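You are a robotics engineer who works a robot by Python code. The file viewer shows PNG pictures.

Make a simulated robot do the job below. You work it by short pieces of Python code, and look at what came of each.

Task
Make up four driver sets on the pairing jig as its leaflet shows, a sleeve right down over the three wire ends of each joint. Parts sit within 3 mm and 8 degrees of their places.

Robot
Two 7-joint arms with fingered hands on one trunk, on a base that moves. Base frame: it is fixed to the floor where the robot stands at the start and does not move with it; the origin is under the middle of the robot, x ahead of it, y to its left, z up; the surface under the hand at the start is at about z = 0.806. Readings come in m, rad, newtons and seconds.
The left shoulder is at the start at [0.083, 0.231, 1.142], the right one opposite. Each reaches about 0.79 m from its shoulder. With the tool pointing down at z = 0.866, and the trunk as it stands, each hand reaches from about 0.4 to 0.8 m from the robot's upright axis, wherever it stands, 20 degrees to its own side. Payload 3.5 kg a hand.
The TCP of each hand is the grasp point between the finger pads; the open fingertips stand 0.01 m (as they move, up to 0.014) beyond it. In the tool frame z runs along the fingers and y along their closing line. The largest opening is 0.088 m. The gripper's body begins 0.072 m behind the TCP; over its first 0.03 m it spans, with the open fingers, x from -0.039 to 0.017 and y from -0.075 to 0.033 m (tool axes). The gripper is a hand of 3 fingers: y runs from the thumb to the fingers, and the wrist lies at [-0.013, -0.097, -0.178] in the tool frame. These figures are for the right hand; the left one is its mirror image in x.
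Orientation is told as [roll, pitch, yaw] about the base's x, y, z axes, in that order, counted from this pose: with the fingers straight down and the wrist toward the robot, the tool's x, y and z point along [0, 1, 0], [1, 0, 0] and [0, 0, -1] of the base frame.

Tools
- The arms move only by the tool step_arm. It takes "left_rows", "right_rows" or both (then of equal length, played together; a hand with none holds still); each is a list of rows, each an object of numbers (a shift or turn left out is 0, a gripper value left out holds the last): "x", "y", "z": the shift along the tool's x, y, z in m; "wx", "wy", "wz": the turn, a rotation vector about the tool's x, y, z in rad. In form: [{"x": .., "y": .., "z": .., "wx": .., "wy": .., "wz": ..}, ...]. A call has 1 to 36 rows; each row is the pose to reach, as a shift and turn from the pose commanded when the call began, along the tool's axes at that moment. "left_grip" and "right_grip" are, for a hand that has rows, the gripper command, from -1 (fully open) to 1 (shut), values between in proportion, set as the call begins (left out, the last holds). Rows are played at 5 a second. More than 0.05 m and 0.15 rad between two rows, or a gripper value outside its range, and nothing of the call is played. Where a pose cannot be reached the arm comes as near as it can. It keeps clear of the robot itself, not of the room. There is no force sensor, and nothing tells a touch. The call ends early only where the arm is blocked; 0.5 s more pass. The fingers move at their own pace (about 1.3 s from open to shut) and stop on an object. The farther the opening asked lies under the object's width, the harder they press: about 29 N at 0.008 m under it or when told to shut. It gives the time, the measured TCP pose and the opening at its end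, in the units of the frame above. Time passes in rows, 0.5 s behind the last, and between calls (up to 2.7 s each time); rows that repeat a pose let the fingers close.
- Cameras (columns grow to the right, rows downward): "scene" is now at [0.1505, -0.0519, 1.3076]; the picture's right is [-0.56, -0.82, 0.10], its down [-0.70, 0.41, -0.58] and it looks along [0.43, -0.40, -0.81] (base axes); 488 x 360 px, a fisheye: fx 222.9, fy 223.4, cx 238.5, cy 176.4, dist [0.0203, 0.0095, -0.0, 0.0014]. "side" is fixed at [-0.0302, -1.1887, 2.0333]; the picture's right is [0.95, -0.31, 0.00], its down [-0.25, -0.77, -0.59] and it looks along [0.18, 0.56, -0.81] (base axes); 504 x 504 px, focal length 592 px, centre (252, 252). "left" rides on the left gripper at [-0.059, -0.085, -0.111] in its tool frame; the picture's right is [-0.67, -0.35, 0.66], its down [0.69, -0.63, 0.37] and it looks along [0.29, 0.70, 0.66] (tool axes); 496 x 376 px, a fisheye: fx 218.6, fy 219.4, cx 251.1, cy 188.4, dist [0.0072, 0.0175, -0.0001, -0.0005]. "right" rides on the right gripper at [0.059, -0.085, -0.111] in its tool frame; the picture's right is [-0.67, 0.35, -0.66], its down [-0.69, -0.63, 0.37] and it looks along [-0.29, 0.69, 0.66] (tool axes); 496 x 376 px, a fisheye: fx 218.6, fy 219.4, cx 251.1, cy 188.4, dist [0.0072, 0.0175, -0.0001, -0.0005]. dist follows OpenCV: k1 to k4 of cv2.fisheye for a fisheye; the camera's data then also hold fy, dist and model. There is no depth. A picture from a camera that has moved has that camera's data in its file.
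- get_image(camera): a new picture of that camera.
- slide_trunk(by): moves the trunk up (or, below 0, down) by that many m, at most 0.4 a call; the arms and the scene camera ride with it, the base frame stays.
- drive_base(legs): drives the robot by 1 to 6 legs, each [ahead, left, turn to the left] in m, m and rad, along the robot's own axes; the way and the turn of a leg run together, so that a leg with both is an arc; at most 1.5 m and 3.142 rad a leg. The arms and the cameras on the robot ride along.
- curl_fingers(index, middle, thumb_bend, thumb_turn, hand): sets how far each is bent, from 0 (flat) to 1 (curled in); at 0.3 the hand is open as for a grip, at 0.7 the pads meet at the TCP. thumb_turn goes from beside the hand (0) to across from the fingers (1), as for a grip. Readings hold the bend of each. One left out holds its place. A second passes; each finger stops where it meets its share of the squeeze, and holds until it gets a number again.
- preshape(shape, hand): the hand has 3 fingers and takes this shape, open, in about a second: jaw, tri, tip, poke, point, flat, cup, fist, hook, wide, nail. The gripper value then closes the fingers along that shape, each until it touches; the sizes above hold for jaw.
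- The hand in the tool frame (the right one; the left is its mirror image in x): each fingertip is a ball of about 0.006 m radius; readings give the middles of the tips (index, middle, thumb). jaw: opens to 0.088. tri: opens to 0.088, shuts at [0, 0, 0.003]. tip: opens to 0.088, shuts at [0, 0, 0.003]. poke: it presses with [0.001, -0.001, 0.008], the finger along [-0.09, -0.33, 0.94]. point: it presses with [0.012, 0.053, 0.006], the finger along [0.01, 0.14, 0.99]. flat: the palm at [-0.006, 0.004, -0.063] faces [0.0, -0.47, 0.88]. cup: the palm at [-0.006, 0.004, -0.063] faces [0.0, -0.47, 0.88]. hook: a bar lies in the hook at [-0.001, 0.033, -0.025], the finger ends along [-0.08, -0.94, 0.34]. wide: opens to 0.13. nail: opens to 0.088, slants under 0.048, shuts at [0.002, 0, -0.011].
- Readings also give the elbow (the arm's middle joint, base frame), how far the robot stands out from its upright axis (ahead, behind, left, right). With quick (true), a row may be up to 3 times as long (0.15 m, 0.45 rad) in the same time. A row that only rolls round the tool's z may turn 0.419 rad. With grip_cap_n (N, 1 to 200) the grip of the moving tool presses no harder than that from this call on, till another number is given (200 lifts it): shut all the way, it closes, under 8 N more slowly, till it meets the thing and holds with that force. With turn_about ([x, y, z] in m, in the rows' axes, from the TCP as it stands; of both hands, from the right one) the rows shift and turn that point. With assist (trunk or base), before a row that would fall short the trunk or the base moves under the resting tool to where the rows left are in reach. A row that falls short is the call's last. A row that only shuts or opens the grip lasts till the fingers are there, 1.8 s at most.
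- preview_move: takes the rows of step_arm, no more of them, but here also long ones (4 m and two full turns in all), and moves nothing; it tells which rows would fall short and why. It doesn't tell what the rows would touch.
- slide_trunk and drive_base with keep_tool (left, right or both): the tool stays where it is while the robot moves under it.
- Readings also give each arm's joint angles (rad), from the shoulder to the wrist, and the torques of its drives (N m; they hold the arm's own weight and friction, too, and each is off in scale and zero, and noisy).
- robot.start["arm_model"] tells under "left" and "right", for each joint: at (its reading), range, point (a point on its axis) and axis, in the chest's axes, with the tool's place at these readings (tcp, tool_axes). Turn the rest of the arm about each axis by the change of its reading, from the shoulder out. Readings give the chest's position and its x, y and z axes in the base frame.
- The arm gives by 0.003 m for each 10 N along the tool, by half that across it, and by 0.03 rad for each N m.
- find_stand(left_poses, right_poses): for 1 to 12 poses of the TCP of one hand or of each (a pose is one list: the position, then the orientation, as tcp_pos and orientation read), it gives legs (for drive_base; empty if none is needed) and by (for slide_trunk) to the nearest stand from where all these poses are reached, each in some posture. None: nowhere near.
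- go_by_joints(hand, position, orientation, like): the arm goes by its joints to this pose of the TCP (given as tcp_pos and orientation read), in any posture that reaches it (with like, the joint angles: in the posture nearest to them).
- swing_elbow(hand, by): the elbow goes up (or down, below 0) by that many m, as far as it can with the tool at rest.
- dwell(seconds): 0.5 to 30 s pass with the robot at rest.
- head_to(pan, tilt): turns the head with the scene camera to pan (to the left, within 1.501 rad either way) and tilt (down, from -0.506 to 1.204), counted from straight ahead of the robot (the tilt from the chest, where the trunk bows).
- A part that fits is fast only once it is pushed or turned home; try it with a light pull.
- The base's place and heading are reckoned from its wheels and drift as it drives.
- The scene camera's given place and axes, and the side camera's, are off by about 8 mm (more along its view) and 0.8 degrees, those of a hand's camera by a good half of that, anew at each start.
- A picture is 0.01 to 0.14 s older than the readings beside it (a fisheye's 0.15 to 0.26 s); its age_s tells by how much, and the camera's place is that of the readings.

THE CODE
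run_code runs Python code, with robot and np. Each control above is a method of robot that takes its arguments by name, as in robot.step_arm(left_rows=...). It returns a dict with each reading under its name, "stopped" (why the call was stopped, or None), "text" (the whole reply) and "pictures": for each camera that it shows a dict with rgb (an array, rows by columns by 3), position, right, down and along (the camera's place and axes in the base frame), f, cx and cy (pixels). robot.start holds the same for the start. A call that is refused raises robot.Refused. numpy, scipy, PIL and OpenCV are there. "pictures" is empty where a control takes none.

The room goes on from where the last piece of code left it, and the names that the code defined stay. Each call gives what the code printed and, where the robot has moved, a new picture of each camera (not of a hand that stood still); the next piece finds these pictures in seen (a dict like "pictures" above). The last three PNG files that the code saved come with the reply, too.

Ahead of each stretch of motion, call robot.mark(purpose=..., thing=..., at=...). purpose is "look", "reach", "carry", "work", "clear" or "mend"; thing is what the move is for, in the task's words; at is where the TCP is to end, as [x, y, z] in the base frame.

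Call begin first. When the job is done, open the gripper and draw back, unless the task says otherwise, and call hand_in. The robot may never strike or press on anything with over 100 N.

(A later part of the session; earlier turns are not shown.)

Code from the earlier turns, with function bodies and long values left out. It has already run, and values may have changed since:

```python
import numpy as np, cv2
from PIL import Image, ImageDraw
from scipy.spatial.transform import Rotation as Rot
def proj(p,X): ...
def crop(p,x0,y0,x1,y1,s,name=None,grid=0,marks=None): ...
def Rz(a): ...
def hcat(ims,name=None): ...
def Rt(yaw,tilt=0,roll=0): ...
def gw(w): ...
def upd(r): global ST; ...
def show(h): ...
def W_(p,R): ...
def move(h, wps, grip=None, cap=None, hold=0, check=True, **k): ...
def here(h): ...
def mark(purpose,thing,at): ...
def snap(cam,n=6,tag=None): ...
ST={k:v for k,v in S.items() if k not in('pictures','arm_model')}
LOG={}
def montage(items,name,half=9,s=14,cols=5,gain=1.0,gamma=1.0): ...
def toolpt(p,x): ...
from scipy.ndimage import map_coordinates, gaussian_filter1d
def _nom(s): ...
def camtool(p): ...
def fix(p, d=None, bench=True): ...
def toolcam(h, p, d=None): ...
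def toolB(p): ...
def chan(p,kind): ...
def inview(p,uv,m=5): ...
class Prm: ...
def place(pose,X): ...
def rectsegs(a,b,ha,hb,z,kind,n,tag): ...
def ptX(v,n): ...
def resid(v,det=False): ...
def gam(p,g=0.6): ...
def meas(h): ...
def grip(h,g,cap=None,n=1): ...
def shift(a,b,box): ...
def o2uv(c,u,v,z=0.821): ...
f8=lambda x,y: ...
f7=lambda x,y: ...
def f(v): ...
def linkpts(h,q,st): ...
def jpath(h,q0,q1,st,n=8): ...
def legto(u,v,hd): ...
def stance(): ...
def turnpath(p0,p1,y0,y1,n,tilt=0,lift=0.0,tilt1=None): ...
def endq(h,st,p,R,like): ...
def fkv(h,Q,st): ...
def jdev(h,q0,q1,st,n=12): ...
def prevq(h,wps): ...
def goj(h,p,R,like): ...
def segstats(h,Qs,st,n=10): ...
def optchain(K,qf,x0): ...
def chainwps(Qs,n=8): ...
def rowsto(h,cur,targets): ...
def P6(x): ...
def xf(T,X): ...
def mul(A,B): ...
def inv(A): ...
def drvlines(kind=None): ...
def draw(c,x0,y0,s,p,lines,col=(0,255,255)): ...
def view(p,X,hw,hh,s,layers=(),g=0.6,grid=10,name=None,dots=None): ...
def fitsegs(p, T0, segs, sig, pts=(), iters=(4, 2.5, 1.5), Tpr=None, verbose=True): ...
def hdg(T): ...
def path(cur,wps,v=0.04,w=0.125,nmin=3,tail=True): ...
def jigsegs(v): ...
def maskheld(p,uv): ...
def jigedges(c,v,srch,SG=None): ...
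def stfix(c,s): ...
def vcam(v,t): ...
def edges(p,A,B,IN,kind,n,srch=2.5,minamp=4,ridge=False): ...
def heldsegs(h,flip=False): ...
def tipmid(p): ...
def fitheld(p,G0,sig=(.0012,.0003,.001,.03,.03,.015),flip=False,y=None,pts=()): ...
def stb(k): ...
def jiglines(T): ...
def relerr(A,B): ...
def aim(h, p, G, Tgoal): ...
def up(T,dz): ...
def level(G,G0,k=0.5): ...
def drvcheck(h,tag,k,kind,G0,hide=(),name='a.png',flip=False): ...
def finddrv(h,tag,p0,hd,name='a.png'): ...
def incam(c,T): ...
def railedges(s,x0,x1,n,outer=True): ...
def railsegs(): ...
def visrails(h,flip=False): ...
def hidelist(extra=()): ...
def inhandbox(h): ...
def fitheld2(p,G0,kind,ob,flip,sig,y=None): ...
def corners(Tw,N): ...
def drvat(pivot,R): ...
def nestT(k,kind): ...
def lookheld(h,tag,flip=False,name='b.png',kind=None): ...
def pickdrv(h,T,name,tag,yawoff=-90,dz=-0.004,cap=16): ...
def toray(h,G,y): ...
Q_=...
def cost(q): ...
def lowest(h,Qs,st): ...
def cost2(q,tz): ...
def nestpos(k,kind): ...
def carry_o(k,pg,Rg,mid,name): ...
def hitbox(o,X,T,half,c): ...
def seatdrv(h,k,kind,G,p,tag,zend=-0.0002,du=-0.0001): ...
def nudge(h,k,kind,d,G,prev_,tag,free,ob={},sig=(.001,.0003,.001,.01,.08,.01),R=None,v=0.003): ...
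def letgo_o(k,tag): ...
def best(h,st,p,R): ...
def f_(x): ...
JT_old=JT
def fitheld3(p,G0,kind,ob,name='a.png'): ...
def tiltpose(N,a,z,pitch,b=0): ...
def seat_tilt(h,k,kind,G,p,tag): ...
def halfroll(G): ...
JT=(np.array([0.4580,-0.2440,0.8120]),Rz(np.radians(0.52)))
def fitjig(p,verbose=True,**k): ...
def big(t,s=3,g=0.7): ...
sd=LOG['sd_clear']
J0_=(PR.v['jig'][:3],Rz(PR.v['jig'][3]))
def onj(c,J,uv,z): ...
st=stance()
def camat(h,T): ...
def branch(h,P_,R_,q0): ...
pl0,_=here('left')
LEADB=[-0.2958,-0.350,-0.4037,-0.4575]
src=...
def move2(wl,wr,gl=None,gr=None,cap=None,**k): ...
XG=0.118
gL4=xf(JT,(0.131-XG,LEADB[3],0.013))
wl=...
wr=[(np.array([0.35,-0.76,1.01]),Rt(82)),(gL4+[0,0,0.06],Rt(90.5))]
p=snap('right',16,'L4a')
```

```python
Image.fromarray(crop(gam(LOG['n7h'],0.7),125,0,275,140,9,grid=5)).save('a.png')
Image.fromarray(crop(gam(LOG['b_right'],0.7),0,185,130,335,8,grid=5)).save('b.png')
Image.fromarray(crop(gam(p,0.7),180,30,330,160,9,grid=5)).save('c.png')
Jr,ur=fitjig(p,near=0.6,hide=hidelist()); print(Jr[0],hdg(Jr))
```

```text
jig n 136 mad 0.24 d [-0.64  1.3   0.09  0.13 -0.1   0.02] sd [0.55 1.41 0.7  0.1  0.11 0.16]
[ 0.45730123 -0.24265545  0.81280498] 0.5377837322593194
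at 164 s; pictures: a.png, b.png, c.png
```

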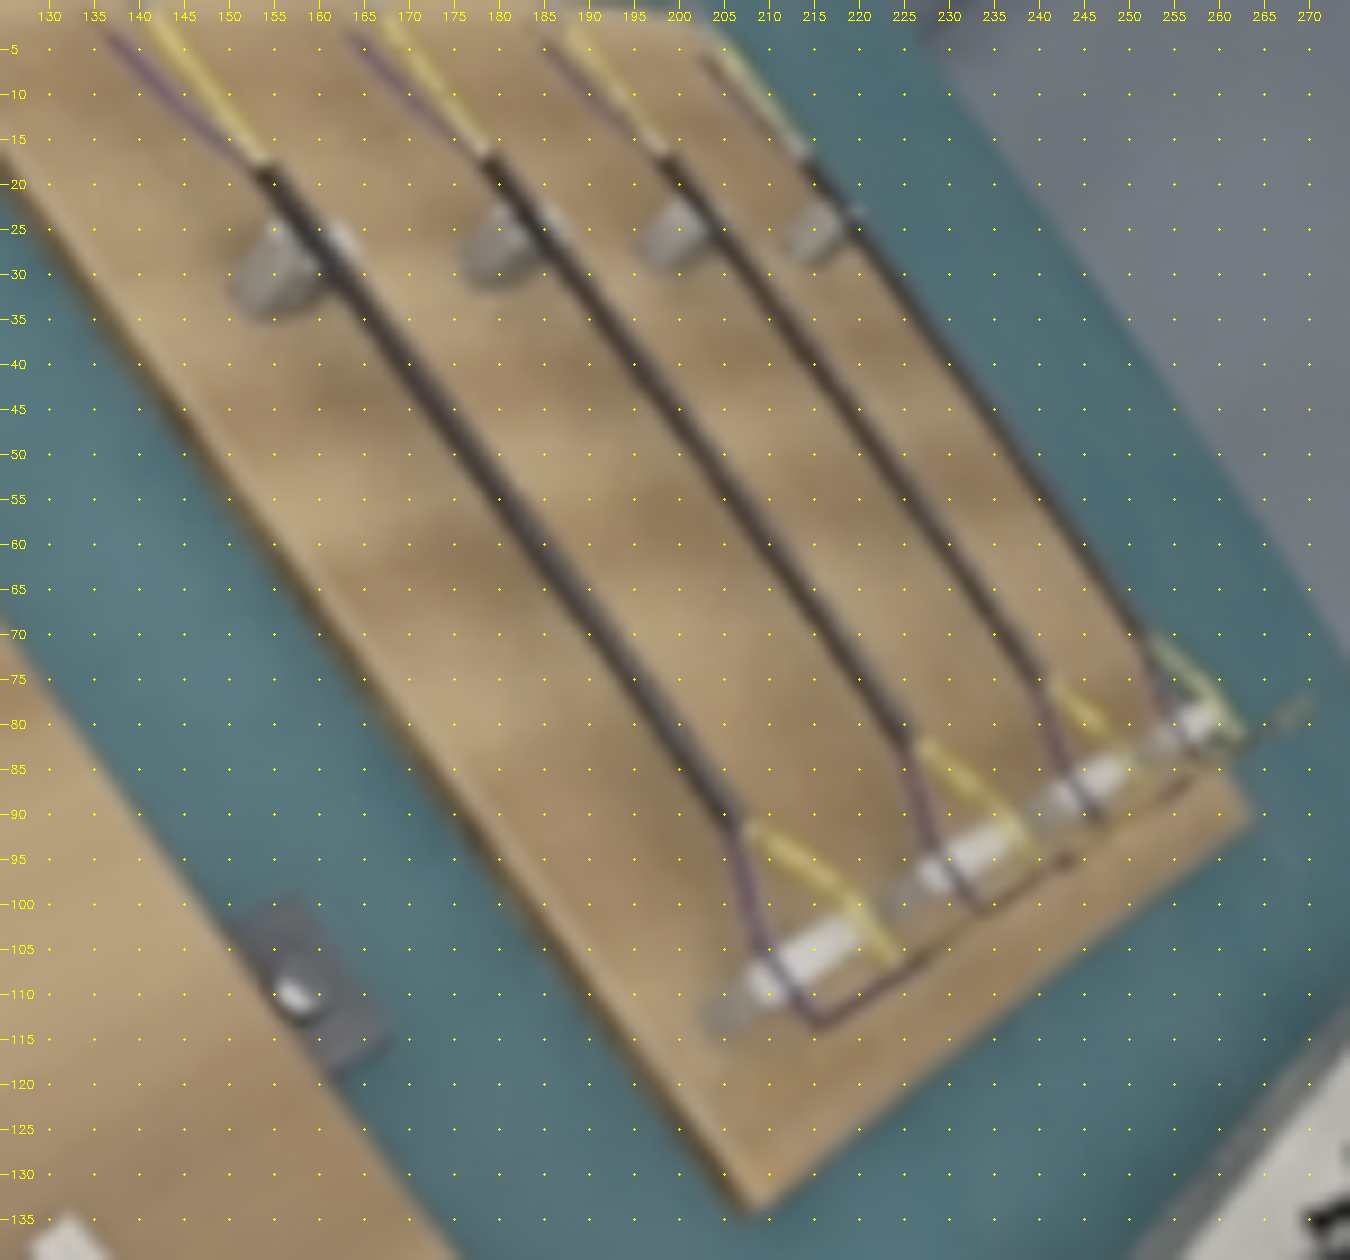

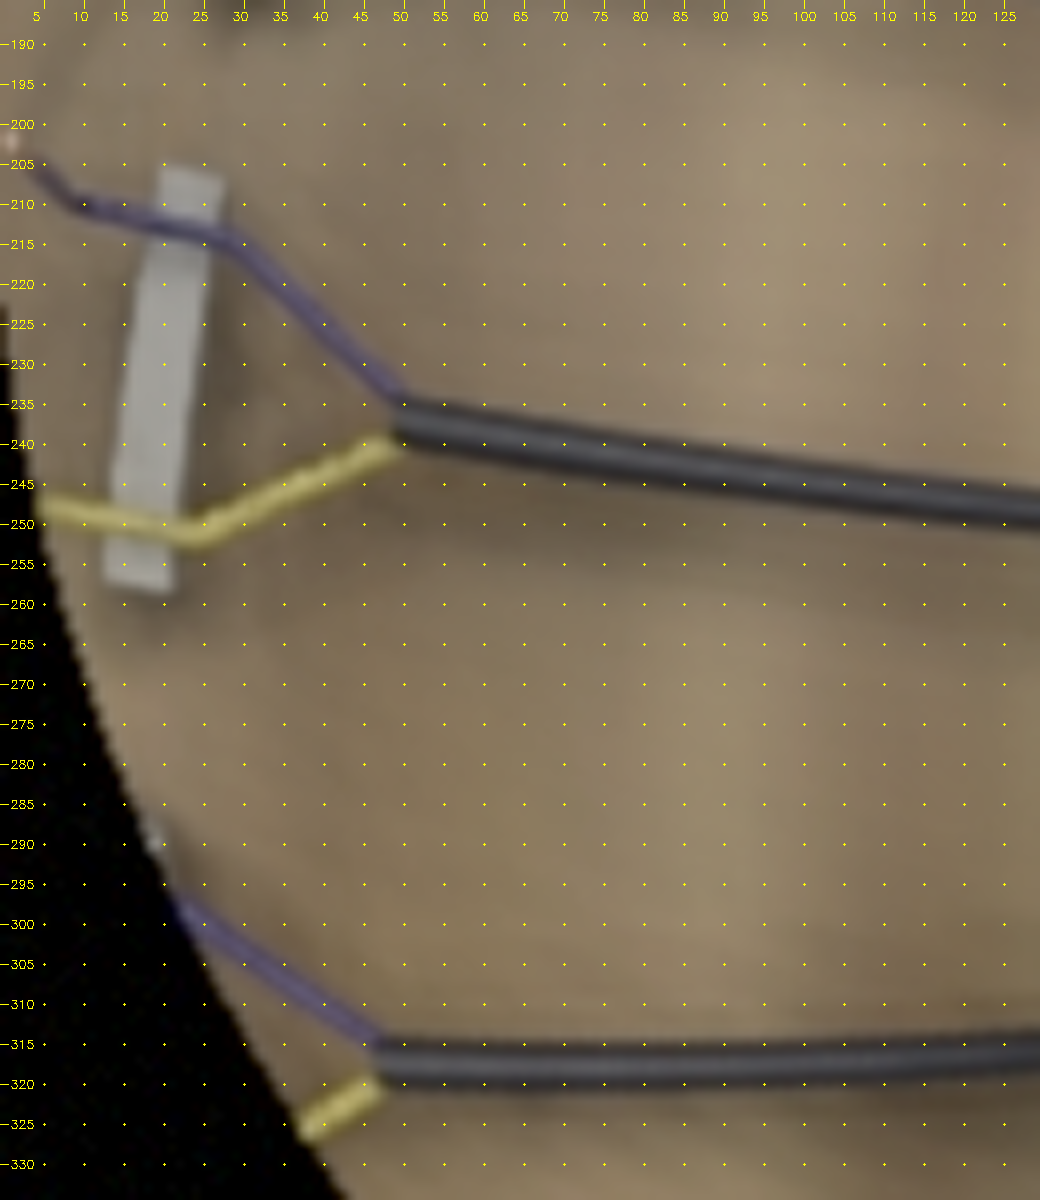

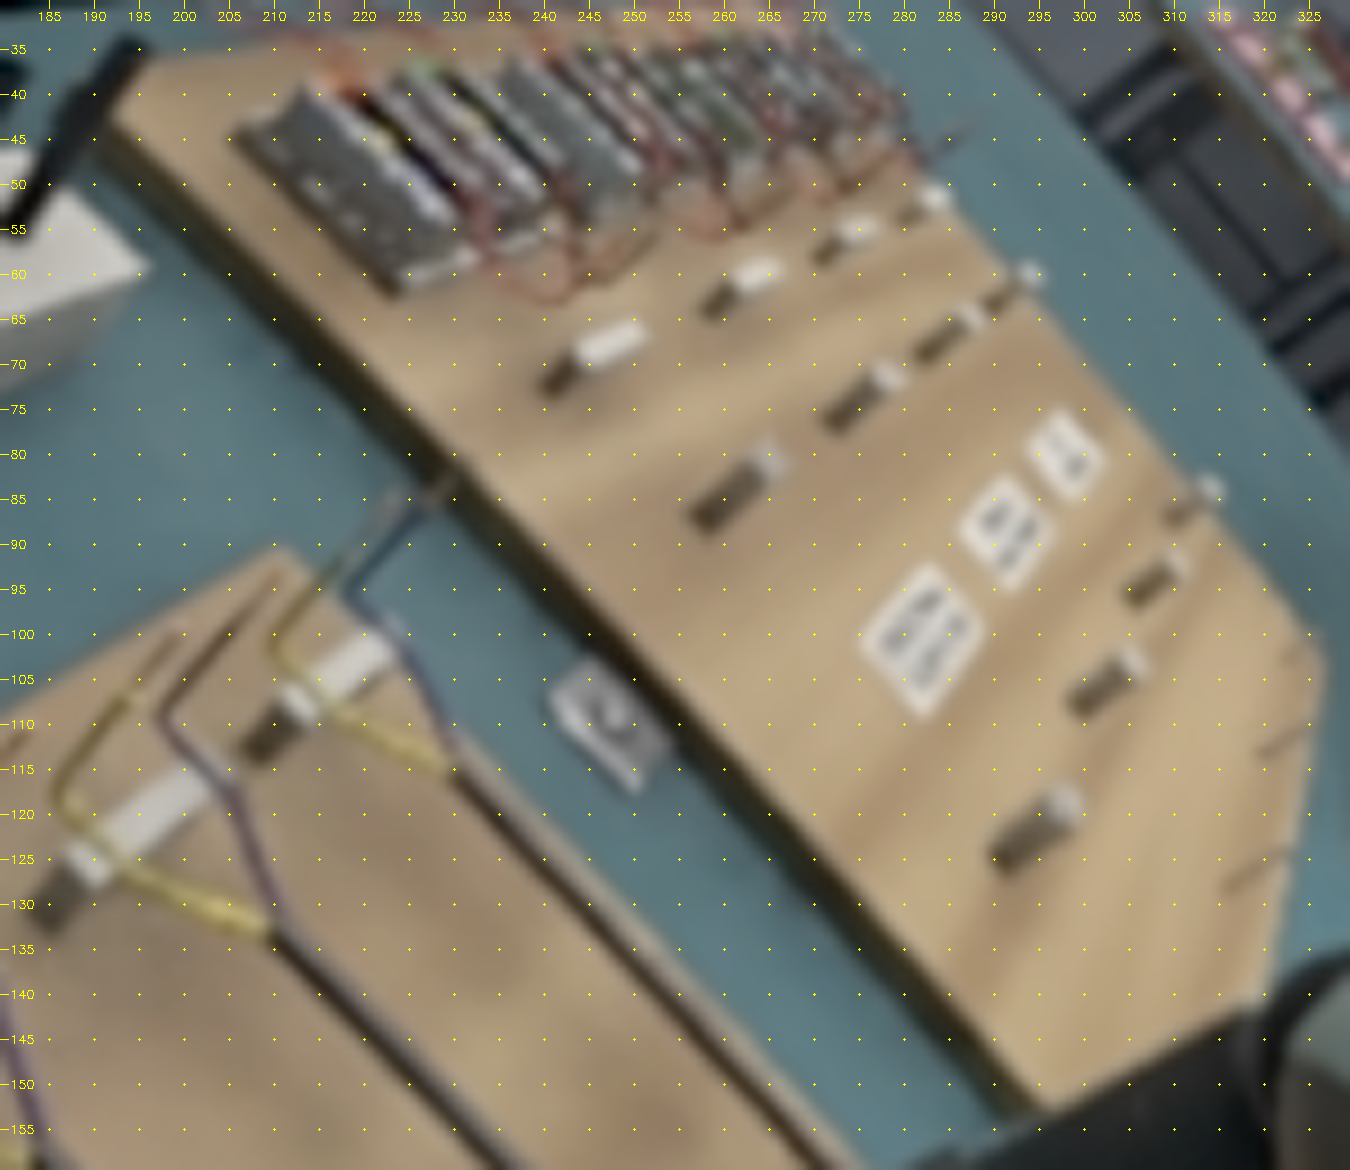

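```python
def withJT(Jx,fn):
    global JT
    o=JT; JT=Jx
    try: return fn()
    finally: JT=o
pb_=LOG['b_right']; pb_['held']=True
Jb,_=withJT(J0_,lambda:fitjig(pb_,near=0.5,hide=(),filled=[]))
Jc,_=withJT(JT_old,lambda:fitjig(LOG['n7h'],near=0.5,hide=[(3,'g'),(4,'g'),(2,'g'),(1,'g')],filled=[(3,'g'),(4,'g'),(2,'g'),(1,'g')]))
CAM=dict(A=incam(fix(p),Jr),B=incam(fix(pb_),Jb),C=incam(fix(LOG['n7h']),Jc),S=incam(fix(sd),J0_))
OB=[('A',3,dict(ring=(283.5,303.4),sh1=(255.2,282.7),sh0=(148.9,193.6),pe=(143,170.5),pb=(132,159),pt=(141.9,138.9),ye=(123.7,188),yb=(112.4,176.5),yt=(119.5,156.5),tail=(281.2,290))),
('A',2,dict(sh0=(183.9,157.8),pe=(178.3,139),pb=(169.1,129.8),pt=(182.5,110.5),ye=(163.3,151.5),yb=(154.1,141.7),yt=(166,121))),
('A',1,dict(sh0=(210.2,131.8),pe=(205.6,117.5),pb=(197.5,109.3),ye=(193.7,126.3),yb=(186,118))),
('A',0,dict(sh0=(230.5,114.5),pb=(218.2,95.5),yb=(210,102))),
('B',0,dict(sh0=(64,162),pe=(48,140.6),pb=(30.8,134.7),pt=(30.6,112.6),ye=(38.5,171.2),yb=(20.3,166.2),yt=(16,148.9))),
('B',1,dict(sh0=(49.6,236.9),pe=(28.7,214.6),pb=(9,209.8),pt=(0.9,202.2),ye=(24,251.2),sh1=(196.3,252.8))),
('B',2,dict(sh0=(46.9,317.2),sh1=(196.9,307.4),ring=(230.5,301.3),tail=(223.5,292.2))),
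('B',3,dict(sh1=(199.5,357.3),ring=(231.6,345.8),tail=(224.7,338.7))),
('C',0,dict(sh1=(153.8,18.2),sh0=(206.8,90.7),pb=(215.7,113.4),yb=(223.7,106.2))),
('C',1,dict(sh1=(178.9,17.2),sh0=(226,81.7),pb=(233.6,100.6))),
('C',2,dict(sh1=(198.5,17),sh0=(241,75.3))),('C',3,dict(sh1=(214.2,17.6),yb=(262.3,81)))]
for i,(r_,s0,s1) in enumerate(zip([(337,376.7),(336.9,400.6),(336.6,425.4),(336.3,451.4)],[(256,369.8),(253.3,393.3),(250.8,417.7),(248,443.5)],[(315.3,374.9),(314.3,398.7),(313.2,423.2),(312.2,449.2)])): OB.append(('S',i,dict(ring=r_,sh0=s0,sh1=s1)))
BC=[('A',0,(209.9,90)),('A',1,(84.6,182.7)),('A',2,(273.7,330)),('C',0,(208.7,134)),('C',1,(263.6,90.5)),('B',0,(20.9,117)),('B',2,(231.5,360)),('S',0,(235.4,358.2)),('S',1,(223.7,456.3)),('S',2,(341.5,467.7)),('S',3,(342.3,367.9))]
def leadpts(v):
    x1,x0,xe,xb,yb,zb,zt,zr=v['m']; return dict(ring=(0,0,zr),sh1=(x1,0,0),sh0=(x0,0,0),pe=(xe,yb,zb),pb=(xb,yb,zb),pt=(xb,yb,zt),ye=(xe,-yb,zb),yb=(xb,-yb,zb),yt=(xb,-yb,zt),tail=tuple(v['tail']))
def camd(c,d): return incam(c,(d[:3],Rot.from_rotvec(d[3:]).as_matrix())) if False else {**c,'position':c['position']+d[:3],**{k:Rot.from_rotvec(d[3:]).apply(c[k]) for k in('right','down','along')}}
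Q_=Prm(); Q_.add('m',[-0.048,-0.178,-0.197,-0.21,0.012,0,0.03,0]); Q_.add('tail',[-0.012,0.01,0]); Q_.add('z',0.012); Q_.add('zb',-0.003)
for i in range(4): Q_.add('L%d'%i,[0.131,LEADB[i],0.0],[1,1,0.02])
Q_.add('brd',[-0.09,0.145,-0.27,-0.485,0.0])
for k in CAM: Q_.add('c'+k,np.zeros(6),{'A':[.002]*3+[.002]*3,'B':[.001]*3+[.002]*3,'C':[.0007]*3+[.002]*3,'S':[.003]*3+[.002]*3}[k])
def fres(v,det=False):
    C={k:camd(CAM[k],v['c'+k]) for k in CAM}; M=leadpts(v); r=[]
    for k,i,ob in OB:
        L=v['L%d'%i]; T=(np.array([L[0],L[1],v['z'][0]]),Rz(L[2])); e=proj(C[k],xf(T,[M[n] for n in ob]))-np.array(list(ob.values())); r.append(e.ravel()/0.35)
        if det: print(k,i,{n:x.round(1).tolist() for n,x in zip(ob,e)})
    a0,a1,b0,b1,yw=v['brd']; cen=np.array([(a0+a1)/2,(b0+b1)/2,0]); P=(np.array([(a0,b0,0),(a0,b1,0),(a1,b1,0),(a1,b0,0)])-cen)@Rz(yw).T+cen+[0,0,v['zb'][0]]
    for k,i,uv in BC:
        e=proj(C[k],P[i])-uv; r.append(e/0.5)
        if det: print(k,'c',i,e.round(1))
    return np.concatenate(r)
Q_.solve(fres); Q_.solve(fres); fres(Q_.v,True)
for k in Q_.v: print(k,(Q_.v[k]*1e3).round(2),(Q_.sd[k]*1e3).round(2))
```

```text
jig n 119 mad 0.14 d [1.77 0.93 0.52 0.17 0.06 0.2 ] sd [0.29 0.59 0.73 0.14 0.13 0.12]
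Traceback (most recent call last):
  File "code140", line 8, in <module>
    Jc,_=withJT(JT_old,lambda:fitjig(LOG['n7h'],near=0.5,hide=[(3,'g'),(4,'g'),(2,'g'),(1,'g')],filled=[(3,'g'),(4,'g'),(2,'g'),(1,'g')]))
         ~~~~~~^^^^^^^^^^^^^^^^^^^^^^^^^^^^^^^^^^^^^^^^^^^^^^^^^^^^^^^^^^^^^^^^^^^^^^^^^^^^^^^^^^^^^^^^^^^^^^^^^^^^^^^^^^^^^^^^^^^^^^^^^^^
  File "code140", line 4, in withJT
    try: return fn()
                ~~^^
  File "code140", line 8, in <lambda>
    Jc,_=withJT(JT_old,lambda:fitjig(LOG['n7h'],near=0.5,hide=[(3,'g'),(4,'g'),(2,'g'),(1,'g')],filled=[(3,'g'),(4,'g'),(2,'g'),(1,'g')]))
                              ~~~~~~^^^^^^^^^^^^^^^^^^^^^^^^^^^^^^^^^^^^^^^^^^^^^^^^^^^^^^^^^^^^^^^^^^^^^^^^^^^^^^^^^^^^^^^^^^^^^^^^^^^^^
  File "code129", line 6, in fitjig
    with contextlib.redirect_stdout(b): J,uv=_fitjig(p,srch=sr,verbose=True,**k)
                                             ~~~~~~~^^^^^^^^^^^^^^^^^^^^^^^^^^^^
TypeError: unsupported operand type(s) for //: 'tuple' and 'int'
at 164 s; pictures: none, as the robot has not moved
```

```python
Jc,_=withJT(JT_old,lambda:fitjig(LOG['n7h'],near=0.5,hide=[(3,'g'),(4,'g'),(2,'g'),(1,'g')]))
CAM=dict(A=incam(fix(p),Jr),B=incam(fix(pb_),Jb),C=incam(fix(LOG['n7h']),Jc),S=incam(fix(sd),J0_))
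OB=[('A',3,dict(ring=(283.5,303.4),sh1=(255.2,282.7),sh0=(148.9,193.6),pe=(143,170.5),pb=(132,159),pt=(141.9,138.9),ye=(123.7,188),yb=(112.4,176.5),yt=(119.5,156.5),tail=(281.2,290))),
('A',2,dict(sh0=(183.9,157.8),pe=(178.3,139),pb=(169.1,129.8),pt=(182.5,110.5),ye=(163.3,151.5),yb=(154.1,141.7),yt=(166,121))),
('A',1,dict(sh0=(210.2,131.8),pe=(205.6,117.5),pb=(197.5,109.3),ye=(193.7,126.3),yb=(186,118))),
('A',0,dict(sh0=(230.5,114.5),pb=(218.2,95.5),yb=(210,102))),
('B',0,dict(sh0=(64,162),pe=(48,140.6),pb=(30.8,134.7),pt=(30.6,112.6),ye=(38.5,171.2),yb=(20.3,166.2),yt=(16,148.9))),
('B',1,dict(sh0=(49.6,236.9),pe=(28.7,214.6),pb=(9,209.8),pt=(0.9,202.2),ye=(24,251.2),sh1=(196.3,252.8))),
('B',2,dict(sh0=(46.9,317.2),sh1=(196.9,307.4),ring=(230.5,301.3),tail=(223.5,292.2))),
('B',3,dict(sh1=(199.5,357.3),ring=(231.6,345.8),tail=(224.7,338.7))),
('C',0,dict(sh1=(153.8,18.2),sh0=(206.8,90.7),pb=(215.7,113.4),yb=(223.7,106.2))),
('C',1,dict(sh1=(178.9,17.2),sh0=(226,81.7),pb=(233.6,100.6))),
('C',2,dict(sh1=(198.5,17),sh0=(241,75.3))),('C',3,dict(sh1=(214.2,17.6),yb=(262.3,81)))]
for i,(r_,s0,s1) in enumerate(zip([(337,376.7),(336.9,400.6),(336.6,425.4),(336.3,451.4)],[(256,369.8),(253.3,393.3),(250.8,417.7),(248,443.5)],[(315.3,374.9),(314.3,398.7),(313.2,423.2),(312.2,449.2)])): OB.append(('S',i,dict(ring=r_,sh0=s0,sh1=s1)))
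BC=[('A',0,(209.9,90)),('A',1,(84.6,182.7)),('A',2,(273.7,330)),('C',0,(208.7,134)),('C',1,(263.6,90.5)),('B',0,(20.9,117)),('B',2,(231.5,360)),('S',0,(235.4,358.2)),('S',1,(223.7,456.3)),('S',2,(341.5,467.7)),('S',3,(342.3,367.9))]
def leadpts(v):
    x1,x0,xe,xb,yb,zb,zt,zr=v['m']; return dict(ring=(0,0,zr),sh1=(x1,0,0),sh0=(x0,0,0),pe=(xe,yb,zb),pb=(xb,yb,zb),pt=(xb,yb,zt),ye=(xe,-yb,zb),yb=(xb,-yb,zb),yt=(xb,-yb,zt),tail=tuple(v['tail']))
def camd(c,d): return {**c,'position':c['position']+d[:3],**{k:Rot.from_rotvec(d[3:]).apply(c[k]) for k in('right','down','along')}}
Q_=Prm(); Q_.add('m',[-0.048,-0.178,-0.197,-0.21,0.012,0,0.03,0]); Q_.add('tail',[-0.012,0.01,0]); Q_.add('z',0.012); Q_.add('zb',-0.003)
for i in range(4): Q_.add('L%d'%i,[0.131,LEADB[i],0.0],[1,1,0.02])
Q_.add('brd',[-0.09,0.145,-0.27,-0.485,0.0])
for k in CAM: Q_.add('c'+k,np.zeros(6),{'A':[.002]*3+[.002]*3,'B':[.001]*3+[.002]*3,'C':[.0007]*3+[.002]*3,'S':[.003]*3+[.002]*3}[k])
def fres(v,det=False):
    C={k:camd(CAM[k],v['c'+k]) for k in CAM}; M=leadpts(v); r=[]
    for k,i,ob in OB:
        L=v['L%d'%i]; T=(np.array([L[0],L[1],v['z'][0]]),Rz(L[2])); e=proj(C[k],xf(T,[M[n] for n in ob]))-np.array(list(ob.values())); r.append(e.ravel()/0.35)
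        if det: print(k,i,{n:x.round(1).tolist() for n,x in zip(ob,e)})
    a0,a1,b0,b1,yw=v['brd']; cen=np.array([(a0+a1)/2,(b0+b1)/2,0]); P=(np.array([(a0,b0,0),(a0,b1,0),(a1,b1,0),(a1,b0,0)])-cen)@Rz(yw).T+cen+[0,0,v['zb'][0]]
    for k,i,uv in BC:
        e=proj(C[k],P[i])-uv; r.append(e/0.5)
        if det: print(k,'c',i,e.round(1))
    return np.concatenate(r)
Q_.solve(fres); Q_.solve(fres); fres(Q_.v,True)
for k in Q_.v: print(k,(Q_.v[k]*1e3).round(2),(Q_.sd[k]*1e3).round(2))
```

```text
Traceback (most recent call last):
  File "code141", line 1, in <module>
    Jc,_=withJT(JT_old,lambda:fitjig(LOG['n7h'],near=0.5,hide=[(3,'g'),(4,'g'),(2,'g'),(1,'g')]))
         ~~~~~~^^^^^^^^^^^^^^^^^^^^^^^^^^^^^^^^^^^^^^^^^^^^^^^^^^^^^^^^^^^^^^^^^^^^^^^^^^^^^^^^^^
  File "code140", line 4, in withJT
    try: return fn()
                ~~^^
  File "code141", line 1, in <lambda>
    Jc,_=withJT(JT_old,lambda:fitjig(LOG['n7h'],near=0.5,hide=[(3,'g'),(4,'g'),(2,'g'),(1,'g')]))
                              ~~~~~~^^^^^^^^^^^^^^^^^^^^^^^^^^^^^^^^^^^^^^^^^^^^^^^^^^^^^^^^^^^^
  File "code129", line 6, in fitjig
    with contextlib.redirect_stdout(b): J,uv=_fitjig(p,srch=sr,verbose=True,**k)
                                             ~~~~~~~^^^^^^^^^^^^^^^^^^^^^^^^^^^^
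TypeError: unsupported operand type(s) for //: 'tuple' and 'int'
at 164 s; pictures: none, as the robot has not moved
```

```python
import linecache
Jc,_=withJT(JT_old,lambda:fitjig(LOG['n7h'],near=0.5,hide=hidelist()))
src=''.join(linecache.getlines('code141')[1:]); print(len(src))
exec(src)
```

```text
jig n 249 mad 0.26 d [-0.91  1.65  0.46 -0.05 -0.11  0.1 ] sd [0.04 0.05 0.14 0.08 0.06 0.04]
3169
A 3 {'ring': [0.1, -0.1], 'sh1': [-0.1, 0.1], 'sh0': [-0.2, -0.2], 'pe': [-0.0, 0.1], 'pb': [-0.1, 0.3], 'pt': [0.1, -0.1], 'ye': [0.8, 0.4], 'yb': [0.2, -0.2], 'yt': [-0.2, 0.1], 'tail': [-0.3, -0.1]}
A 2 {'sh0': [-0.3, -0.2], 'pe': [-0.0, 0.3], 'pb': [-0.3, -0.1], 'pt': [0.3, -0.5], 'ye': [0.5, 0.3], 'yb': [-0.5, -0.2], 'yt': [0.4, 0.2]}
A 1 {'sh0': [0.2, 0.6], 'pe': [-0.3, 0.2], 'pb': [-0.3, 0.1], 'ye': [0.7, 0.1], 'yb': [-0.3, -0.4]}
A 0 {'sh0': [-0.1, 0.1], 'pb': [0.2, -0.2], 'yb': [-0.2, -0.9]}
B 0 {'sh0': [0.2, -0.2], 'pe': [-0.3, -0.3], 'pb': [-0.1, -0.0], 'pt': [0.4, 0.1], 'ye': [-0.2, 0.2], 'yb': [-0.1, -0.0], 'yt': [0.6, 0.3]}
B 1 {'sh0': [0.0, 0.2], 'pe': [-0.4, -0.2], 'pb': [0.1, 0.2], 'pt': [0.4, -0.1], 'ye': [-0.4, -0.0], 'sh1': [0.1, 0.1]}
B 2 {'sh0': [0.1, 0.2], 'sh1': [-0.2, 0.2], 'ring': [-0.1, -0.2], 'tail': [0.0, 0.0]}
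B 3 {'sh1': [-0.4, 0.6], 'ring': [0.2, -0.5], 'tail': [0.2, -0.0]}
C 0 {'sh1': [0.1, -0.3], 'sh0': [0.0, 0.2], 'pb': [0.1, -0.3], 'yb': [0.5, 0.8]}
C 1 {'sh1': [-0.0, -0.4], 'sh0': [-0.3, 0.1], 'pb': [0.0, 0.2]}
C 2 {'sh1': [0.1, -0.1], 'sh0': [-0.8, -0.1]}
C 3 {'sh1': [0.1, -0.2], 'yb': [-0.0, 1.4]}
S 0 {'ring': [0.2, -0.0], 'sh0': [-0.4, 0.1], 'sh1': [-0.0, -0.1]}
S 1 {'ring': [-0.1, -0.0], 'sh0': [-0.0, -0.2], 'sh1': [0.1, -0.2]}
S 2 {'ring': [-0.2, 0.0], 'sh0': [-0.1, -0.2], 'sh1': [0.1, 0.0]}
S 3 {'ring': [-0.3, 0.1], 'sh0': [0.2, -0.5], 'sh1': [0.2, -0.0]}
A c 0 [0.8 0.2]
A c 1 [-0.2 -0.2]
A c 2 [ 0.1 -0.3]
C c 0 [ 0.1 -0.3]
C c 1 [-0.3  0. ]
B c 0 [-0.3 -0.5]
B c 2 [-0.3 -0.5]
S c 0 [0.3 0.7]
S c 1 [0.1 0.7]
S c 2 [0.1 0.7]
S c 3 [0.  0.3]
m [-4.7770e+01 -1.7854e+02 -1.9571e+02 -2.0964e+02  1.1900e+01 -1.0000e-01
  3.1930e+01 -4.5000e-01] [0.47 0.59 0.64 0.66 0.08 0.28 0.35 0.54]
tail [-10.74  11.61  -0.15] [0.72 0.31 0.68]
z [9.15] [0.91]
zb [-5.65] [1.01]
L0 [ 131.12 -293.98    5.44] [0.97 0.94 3.23]
L1 [ 130.88 -348.53    0.62] [0.98 0.9  2.3 ]
L2 [ 1.3057e+02 -4.0243e+02  2.0000e-02] [0.98 0.92 2.18]
L3 [ 130.45 -456.26   -1.01] [0.99 0.98 1.97]
brd [ -95.08  143.7  -265.98 -484.33   -0.93] [0.81 1.09 0.89 1.05 1.99]
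cA [ 0.56  1.33 -1.95  0.52  1.56  0.68] [0.86 1.13 0.83 1.7  1.92 1.5 ]
cB [ 0.74 -0.74 -0.49  0.23  2.86 -0.21] [0.77 0.82 0.77 1.73 2.36 1.46]
cC [-0.4   0.17  0.5   0.32 -1.94 -1.22] [0.66 0.67 0.7  1.62 1.99 1.66]
cS [-0.4   0.2  -0.46 -0.23  0.25 -0.28] [2.01 2.19 2.57 1.53 1.56 1.57]
at 164 s; pictures: none, as the robot has not moved
```

```python
LM={k:np.array(v,float) for k,v in leadpts(Q_.v).items()}
LM['ring'][2]=0
for k in('pe','pb','ye','yb'): LM[k][2]=0
src='''
def leadlines():
    a=np.linspace(0,2*np.pi,17); M=LM; ring=np.stack([0.0029*np.cos(a),0.0029*np.sin(a),0*a],1)
    return [[M['sh0'],M['sh1']],[M['sh1'],(-0.003,0,0)],ring,[M['sh0']+[0,.001,0],M['pe'],M['pb'],M['pt']],[M['sh0']-[0,.001,0],M['ye'],M['yb'],M['yt']],[M['sh1']+[0,.001,0],(-0.03,0.0088,0),M['tail']]]
def pnp(c,T0,ob,sig,w=0.35):
    Q=Prm(); Q.add('d',np.zeros(6),sig); piv=np.array([-XG,0,0]); c0=xf(T0,piv)
    def mk(d):
        R=Rot.from_rotvec(d[3:]).as_matrix()@T0[1]; return (c0+d[:3]-R@piv,R)
    X=np.array([LM[k] for k in ob]); UV=np.array(list(ob.values()),float)
    Q.solve(lambda v:((proj(c,xf(mk(v['d']),X))-UV)/w).ravel()); T=mk(Q.v['d'])
    print('res',(proj(c,xf(T,X))-UV).round(1).tolist(),'d',np.r_[Q.v['d'][:3]*1e3,np.degrees(Q.v['d'][3:])].round(2),'sd',np.r_[Q.sd['d'][:3]*1e3,np.degrees(Q.sd['d'][3:])].round(2)); return T
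def leadview(c,T,name='a.png',over=True,s=9):
    L=[([xf(T,l) for l in leadlines()],(0,255,255))] if over else []
    a=view(c,xf(T,(-0.195,0,0.010)),42,45,s,L,grid=5); b=view(c,xf(T,(-0.022,0.002,0)),42,45,s,L,grid=5)
    Image.fromarray(hcat([a,b])).save(name)
'''
open('lib16.py','w').write(src); exec(compile(src,'lib16.py','exec'))
LEADJ=[(np.array([*Q_.v['L%d'%i][:2],Q_.v['z'][0]]),Rz(Q_.v['L%d'%i][2])) for i in range(4)]
TL=pnp(fix(p),mul(Jr,LEADJ[3]),OB[0][2],[.003,.003,.002,.003,.003,.01]); g=xf(TL,(-XG,0,0)); print(g,hdg(TL))
Rg=Rt(90+hdg(TL)); pg=g+[0,0.0005,0.0022]
mark('reach','lead for station 1',pg)
move('right',[(pg+[0,0,0.022],Rg),(pg,Rg)],v=0.022)
p2=snap('right',16,'L4b'); leadview(fix(p2),TL); Image.fromarray(crop(gam(p2,0.5),190,160,330,290,8,grid=10)).save('b.png')
```

```text
res [[0.4, -0.1], [-0.1, 0.2], [-0.3, -0.2], [0.0, -0.0], [-0.1, 0.2], [0.1, -0.2], [0.8, 0.3], [0.1, -0.3], [-0.2, 0.1], [-0.3, -0.0]] d [-0.23 -1.55  2.11 -0.01 -0.   -0.01] sd [0.13 0.21 0.36 0.16 0.15 0.12]
[ 0.47378426 -0.7002284   0.82303594] 0.470651987492439
right bench [ 0.4743 -0.6997  0.8259] rpy [-0.2 -0.1 90.8] open 0.0254 q [1.08, 1.01, -0.75, 0.74, -1.85, 1.95, 0.71] elb [ 0.21 -0.72  1.05]
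at 166 s; pictures: scene, right, side, a.png, b.png
```

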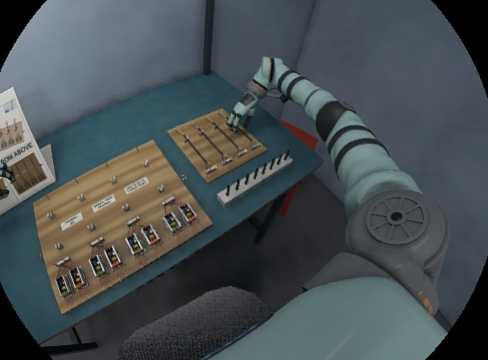

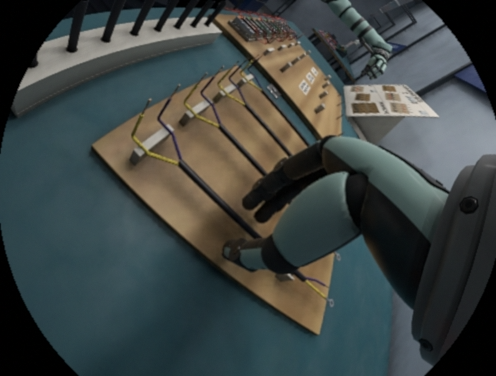

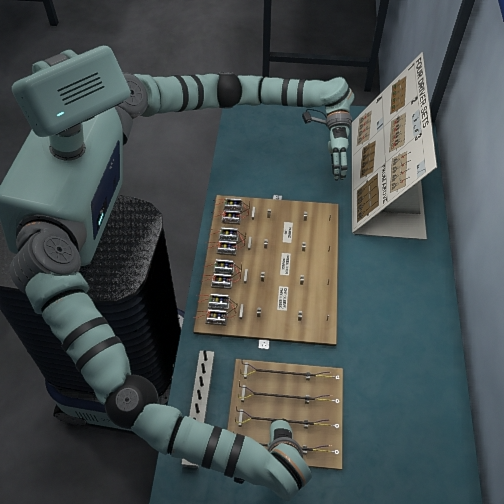

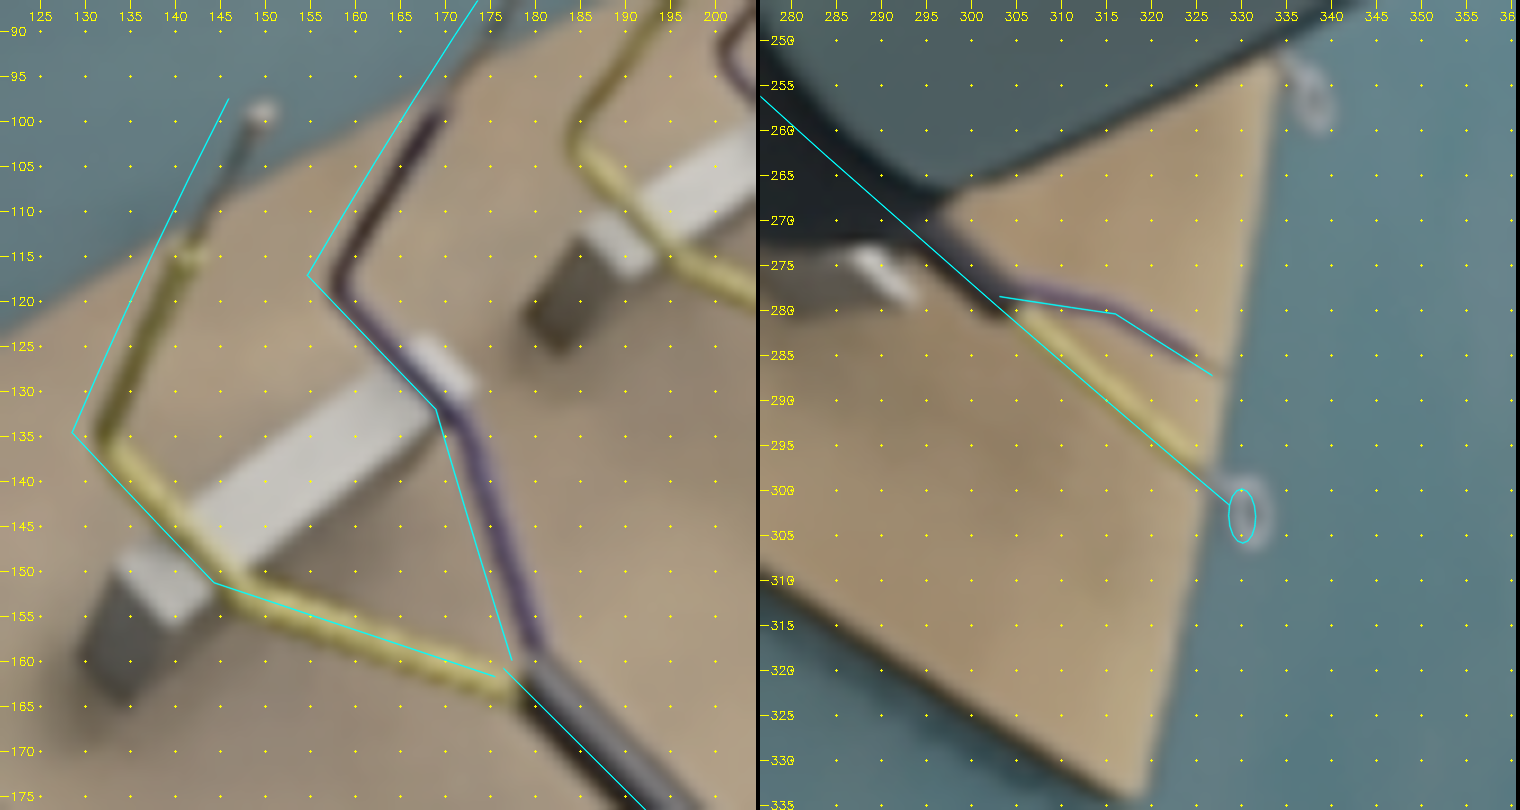

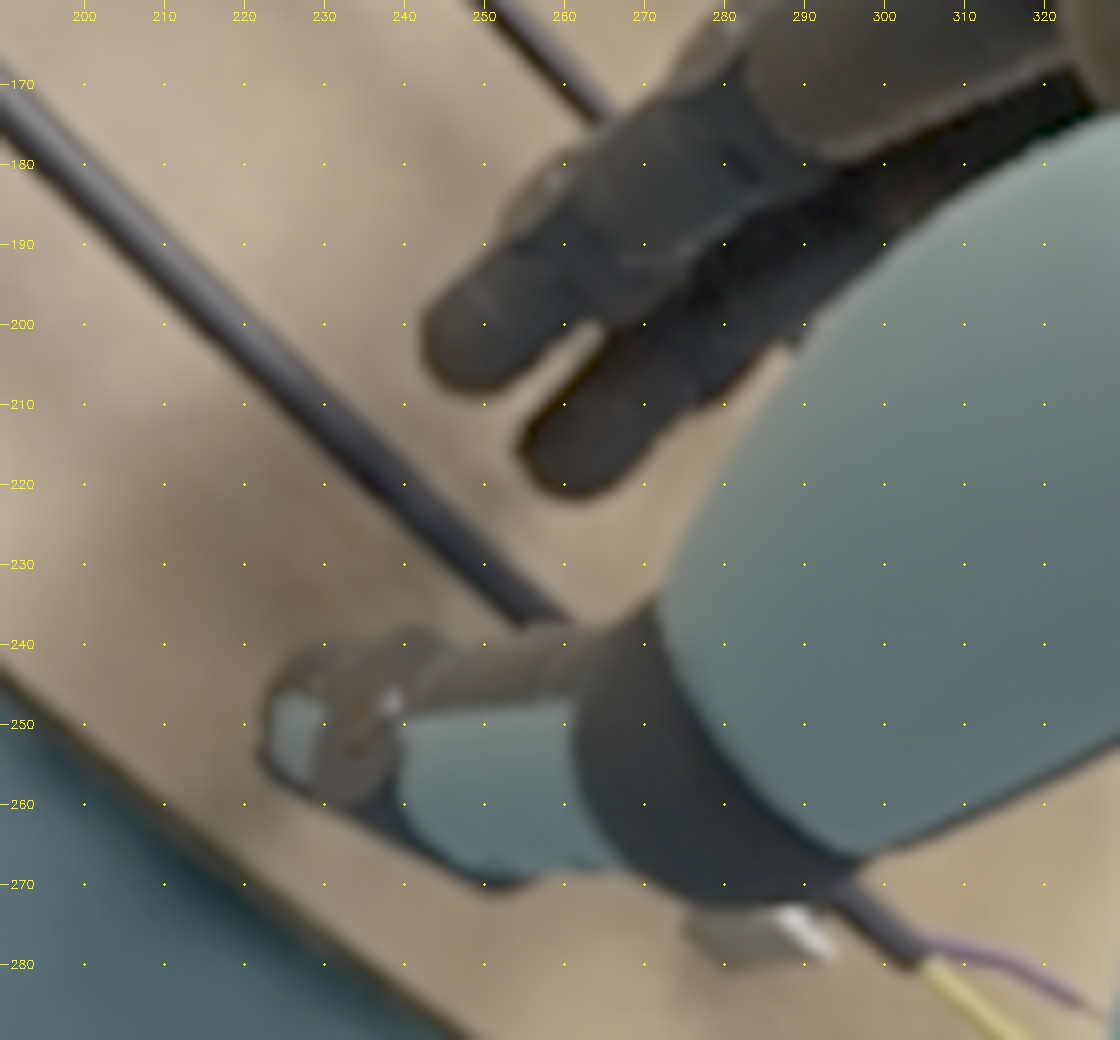

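```python
src='''
def lin(p):
    if '_lin' not in p: p['_lin']=(p['rgb'].astype(np.float32)/255)
    return p['_lin']
def wirec(c,A,B,dia,n,srch,t0=0.12,t1=0.88,mask=None):
    t=np.linspace(t0,t1,n); X=A+np.outer(t,B-A); uv=proj(c,X); tg=proj(c,X+(B-A)*1e-3)-uv; tg/=np.linalg.norm(tg,axis=1)[:,None]; nr=np.stack([-tg[:,1],tg[:,0]],1)
    e=(B-A)/np.linalg.norm(B-A); rr=X-c['position']; side=np.cross(rr,e); side/=np.linalg.norm(side,axis=1)[:,None]
    hw=np.abs(((proj(c,X+side*dia/2)-uv)*nr).sum(1)); im=c['rgb'].astype(np.float32); out=[]
    for i in range(n):
        H,W_i=im.shape[:2]
        if not(3<uv[i,0]<W_i-4 and 3<uv[i,1]<H-4) or np.hypot(uv[i,0]-c['cx'],uv[i,1]-c['cy'])>242 or (mask is not None and mask(uv[i])): continue
        f=hw[i]+1.9; s=np.arange(-srch-f-1,srch+f+1.01,0.1); P=uv[i]+s[:,None]*nr[i]
        pr=np.mean([[map_coordinates(im[...,ch],[P[:,1]+k*tg[i,1],P[:,0]+k*tg[i,0]],order=1,mode='nearest') for ch in range(3)] for k in(-1,-.5,0,.5,1)],0).T
        nf=int(round(f*10)); nh=max(3,int(hw[i]*10)); cs=np.arange(nf+6,len(s)-nf-6); best=None
        cum=np.vstack([np.zeros(3),np.cumsum(pr,0)]); mean=lambda a,b:(cum[b]-cum[a])/(b-a)[:,None]
        L=mean(cs-nf-5,cs-nf+3); R=mean(cs+nf-2,cs+nf+6); I=mean(cs-nh,cs+nh+1)
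        sc=np.minimum(np.linalg.norm(I-L,axis=1),np.linalg.norm(I-R,axis=1))-0.7*np.linalg.norm(L-R,axis=1); j=sc.argmax()
        if sc[j]<10 or j in(0,len(cs)-1): continue
        k=np.arange(cs[j]-nf,cs[j]+nf+1); bg=L[j]+(R[j]-L[j])*((k-k[0])/(2*nf))[:,None]; d=np.linalg.norm(pr[k]-bg,axis=1); d=np.clip(d-0.15*d.max(),0,0.55*d.max())
        out.append((t[i],uv[i]+nr[i]*(d@s[k]/d.sum()),nr[i]))
    return out
def thumbmask(uv):
    return cv2.pointPolygonTest(np.array([(226,192),(262,158),(330,130),(400,148),(496,150),(496,376),(405,376),(400,305),(365,235),(303,274),(250,278),(215,255),(226,225)],np.float32),(float(uv[0]),float(uv[1])),False)>=0
def leadsegs():
    M=LM; y=np.array([0,.001,0]); z=np.array([0,0,1.])
    return [(M['sh0'],M['sh1'],0.0044,24,0.3,0.03,0.98),(M['sh1'],np.array([-0.009,0,0]),0.0024,8,0.3,0.3,0.9),
      (M['sh0']+y,M['pe'],0.002,5,0.5,0.3,0.85),(M['sh0']-y,M['ye'],0.002,5,0.5,0.3,0.85),(M['pe'],M['pb'],0.002,4,0.4,0.25,0.8),(M['ye'],M['yb'],0.002,4,0.4,0.25,0.8),
      (M['pb'],M['pb']+0.019*z,0.002,7,0.3,0.2,0.9),(M['yb'],M['yb']+0.019*z,0.002,7,0.3,0.2,0.9),(M['pb']+0.02*z,M['pt'],0.001,3,0.5,0.2,0.8),(M['yb']+0.02*z,M['yt'],0.001,3,0.5,0.2,0.8)]
def fitlead(c,T0,ob={},sig=(.003,.003,.003,.02,.02,.02),iters=(4,2.5,1.2,1.0),mask=thumbmask,verbose=True,w=0.3):
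    Q=Prm(); Q.add('d',np.zeros(6),sig); piv=np.array([-XG,0,0]); c0=xf(T0,piv); D=[]
    def mk(d):
        R=Rot.from_rotvec(d[3:]).as_matrix()@T0[1]; return (c0+d[:3]-R@piv,R)
    def f(v):
        T=mk(v['d']); r=[np.zeros(0)]
        if D: r.append(((proj(c,xf(T,XX))-UV)*NR).sum(1)/SG_)
        for k,u in ob.items(): r.append((proj(c,xf(T,LM[k]))-u)/w)
        return np.concatenate(r)
    if ob: Q.solve(f)
    for sr in iters:
        T=mk(Q.v['d']); D=[]
        for A,B,dia,n,sg,t0,t1 in leadsegs():
            D+=[(A+t*(B-A),uv,nr,sg) for t,uv,nr in wirec(c,xf(T,A),xf(T,B),dia,n,sr,t0,t1,mask)]
        XX,UV,NR,SG_=[np.array([d[i] for d in D]) for i in range(4)]; Q.solve(f)
    T=mk(Q.v['d']); e=f(Q.v)
    if verbose: print('lead n',len(e),'rms/sig %.2f'%np.sqrt(np.mean(e**2)),'d',np.r_[Q.v['d'][:3]*1e3,np.degrees(Q.v['d'][3:])].round(2),'sd',np.r_[Q.sd['d'][:3]*1e3,np.degrees(Q.sd['d'][3:])].round(2),{k:(proj(c,xf(T,LM[k]))-u).round(1).tolist() for k,u in ob.items()})
    return T,UV
def leadview(c,T,name='a.png',over=True,s=9,dots=None):
    L=[([xf(T,l) for l in leadlines()],(0,255,255))] if over else []
    a=view(c,xf(T,(-0.195,0,0.012)),42,50,s,L,grid=5,dots=dots); b=view(c,xf(T,(-0.022,0.002,0)),42,50,s,L,grid=5,dots=dots)
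    Image.fromarray(hcat([a,b])).save(name)
def leadintool(G): 
    w=np.degrees(Rot.from_matrix(G[1]@np.diag([-1,1,-1.])).as_rotvec()); print('grip point in tool',(xf(G,(-XG,0,0))*1e3).round(2),'turn',w.round(2),'ring',(G[0]*1e3).round(2))
'''
open('lib17.py','w').write(src); exec(compile(src,'lib17.py','exec'))
TA,uva=fitlead(fix(p),TL,{'ring':(283.5,303.4)},sig=(.003,.003,.003,.005,.003,.02))
TB,uvb=fitlead(fix(p2),TA,{'ring':(330.9,302.6),'yt':(149.5,99)},sig=(.003,.003,.003,.005,.003,.005)); leadview(fix(p2),TB,dots=uvb)
Gb=mul(inv(toolB(p2)),TB); leadintool(Gb); print(ST['right_fingertips'])
```

```text
lead n 61 rms/sig 0.94 d [ 0.16 -0.18 -0.37  0.09  0.02  0.11] sd [0.13 0.22 0.44 0.28 0.16 0.1 ] {'ring': [0.2, -0.1]}
lead n 48 rms/sig 0.79 d [ 1.58  0.97  0.25 -0.2   0.02 -0.16] sd [0.13 0.23 0.28 0.21 0.13 0.11] {'ring': [-0.1, 0.2], 'yt': [-0.1, 0.2]}
grip point in tool [-1.21  0.26  2.97] turn [0.12 0.11 0.39] ring [-119.21   -0.54    3.2 ]
[[0.0052, 0.0201, 0.0035], [-0.0093, 0.0183, 0.0031], [0.0002, -0.0194, 0.0031]]
at 166 s; pictures: a.png
```

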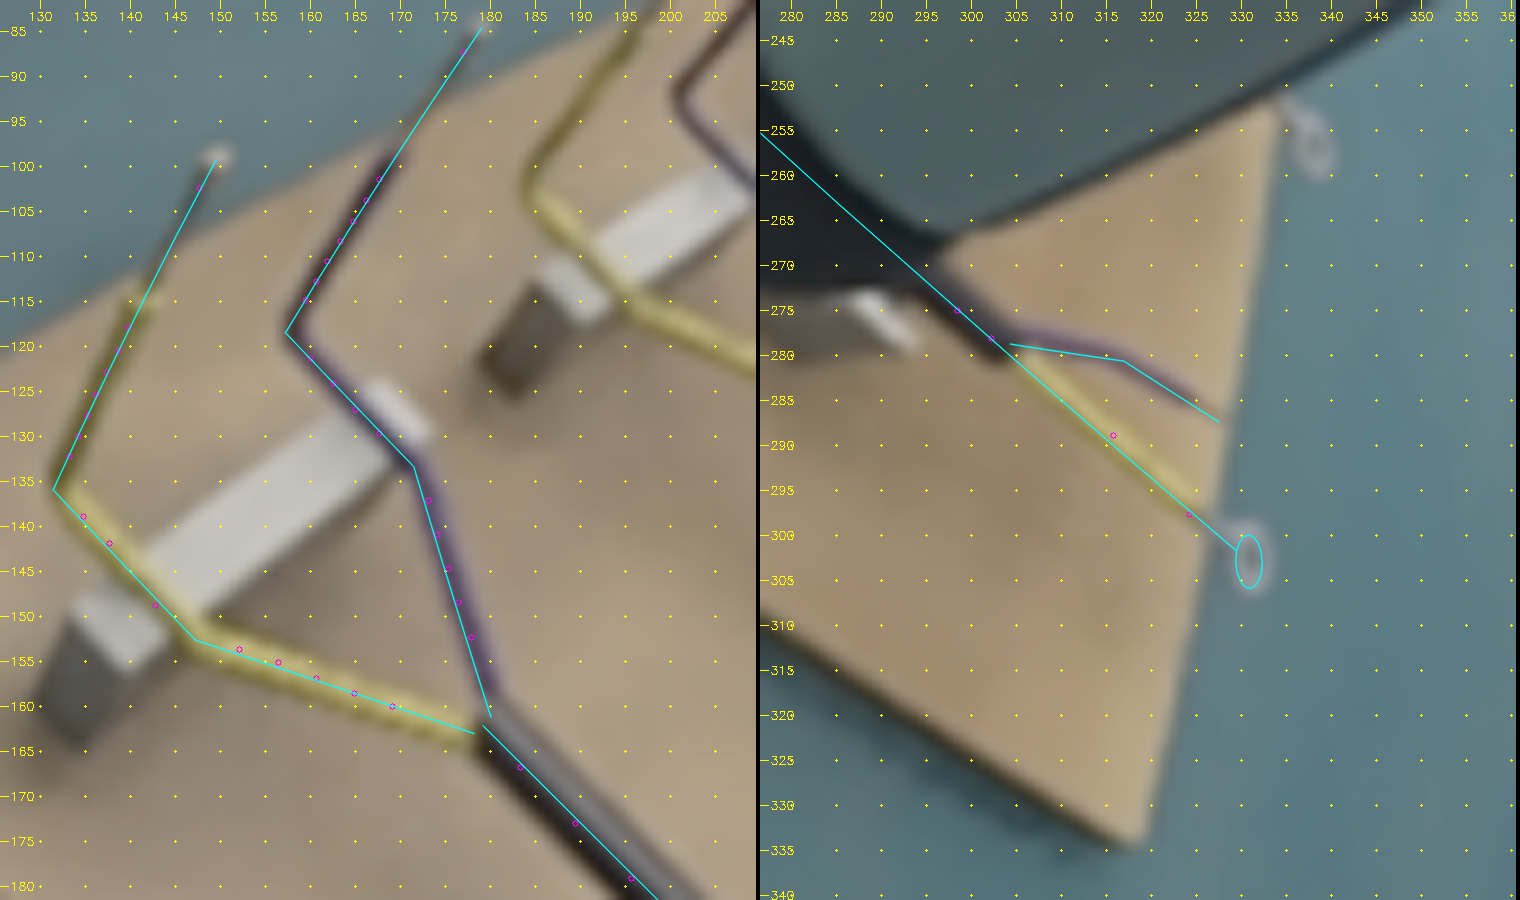

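```python
grip('right',1.0,cap=12)
p3=snap('right',16,'L4c')
TC,uvc=fitlead(fix(p3),mul(toolB(p3),Gb),sig=(.002,.002,.002,.05,.03,.05),iters=(6,4,2.5,1.2,1)); leadview(fix(p3),TC,dots=uvc)
Gc=mul(inv(toolB(p3)),TC); leadintool(Gc); Image.fromarray(crop(gam(p3,0.5),190,160,330,290,8,grid=10)).save('b.png')
```

```text
right bench [ 0.4726 -0.7001  0.827 ] rpy [-0.2 -0.1 90.7] open 0.0 q [1.08, 1.01, -0.75, 0.74, -1.85, 1.96, 0.71] elb [ 0.21 -0.72  1.05]
[[0.0051, 0.0005, 0.0033], [-0.0098, 0.0034, 0.0033], [0.0, -0.0062, 0.0013]]
lead n 7 rms/sig 1.52 d [ 0.16 -3.15 -2.2  -0.74 -0.95  2.98] sd [2.   1.82 2.37 2.92 1.77 1.37] {}
grip point in tool [-1.33 -2.9   5.17] turn [ 0.86 -0.83 -2.59] ring [-119.19    2.45    3.5 ]
at 167 s; pictures: scene, right, side, a.png, b.png
```

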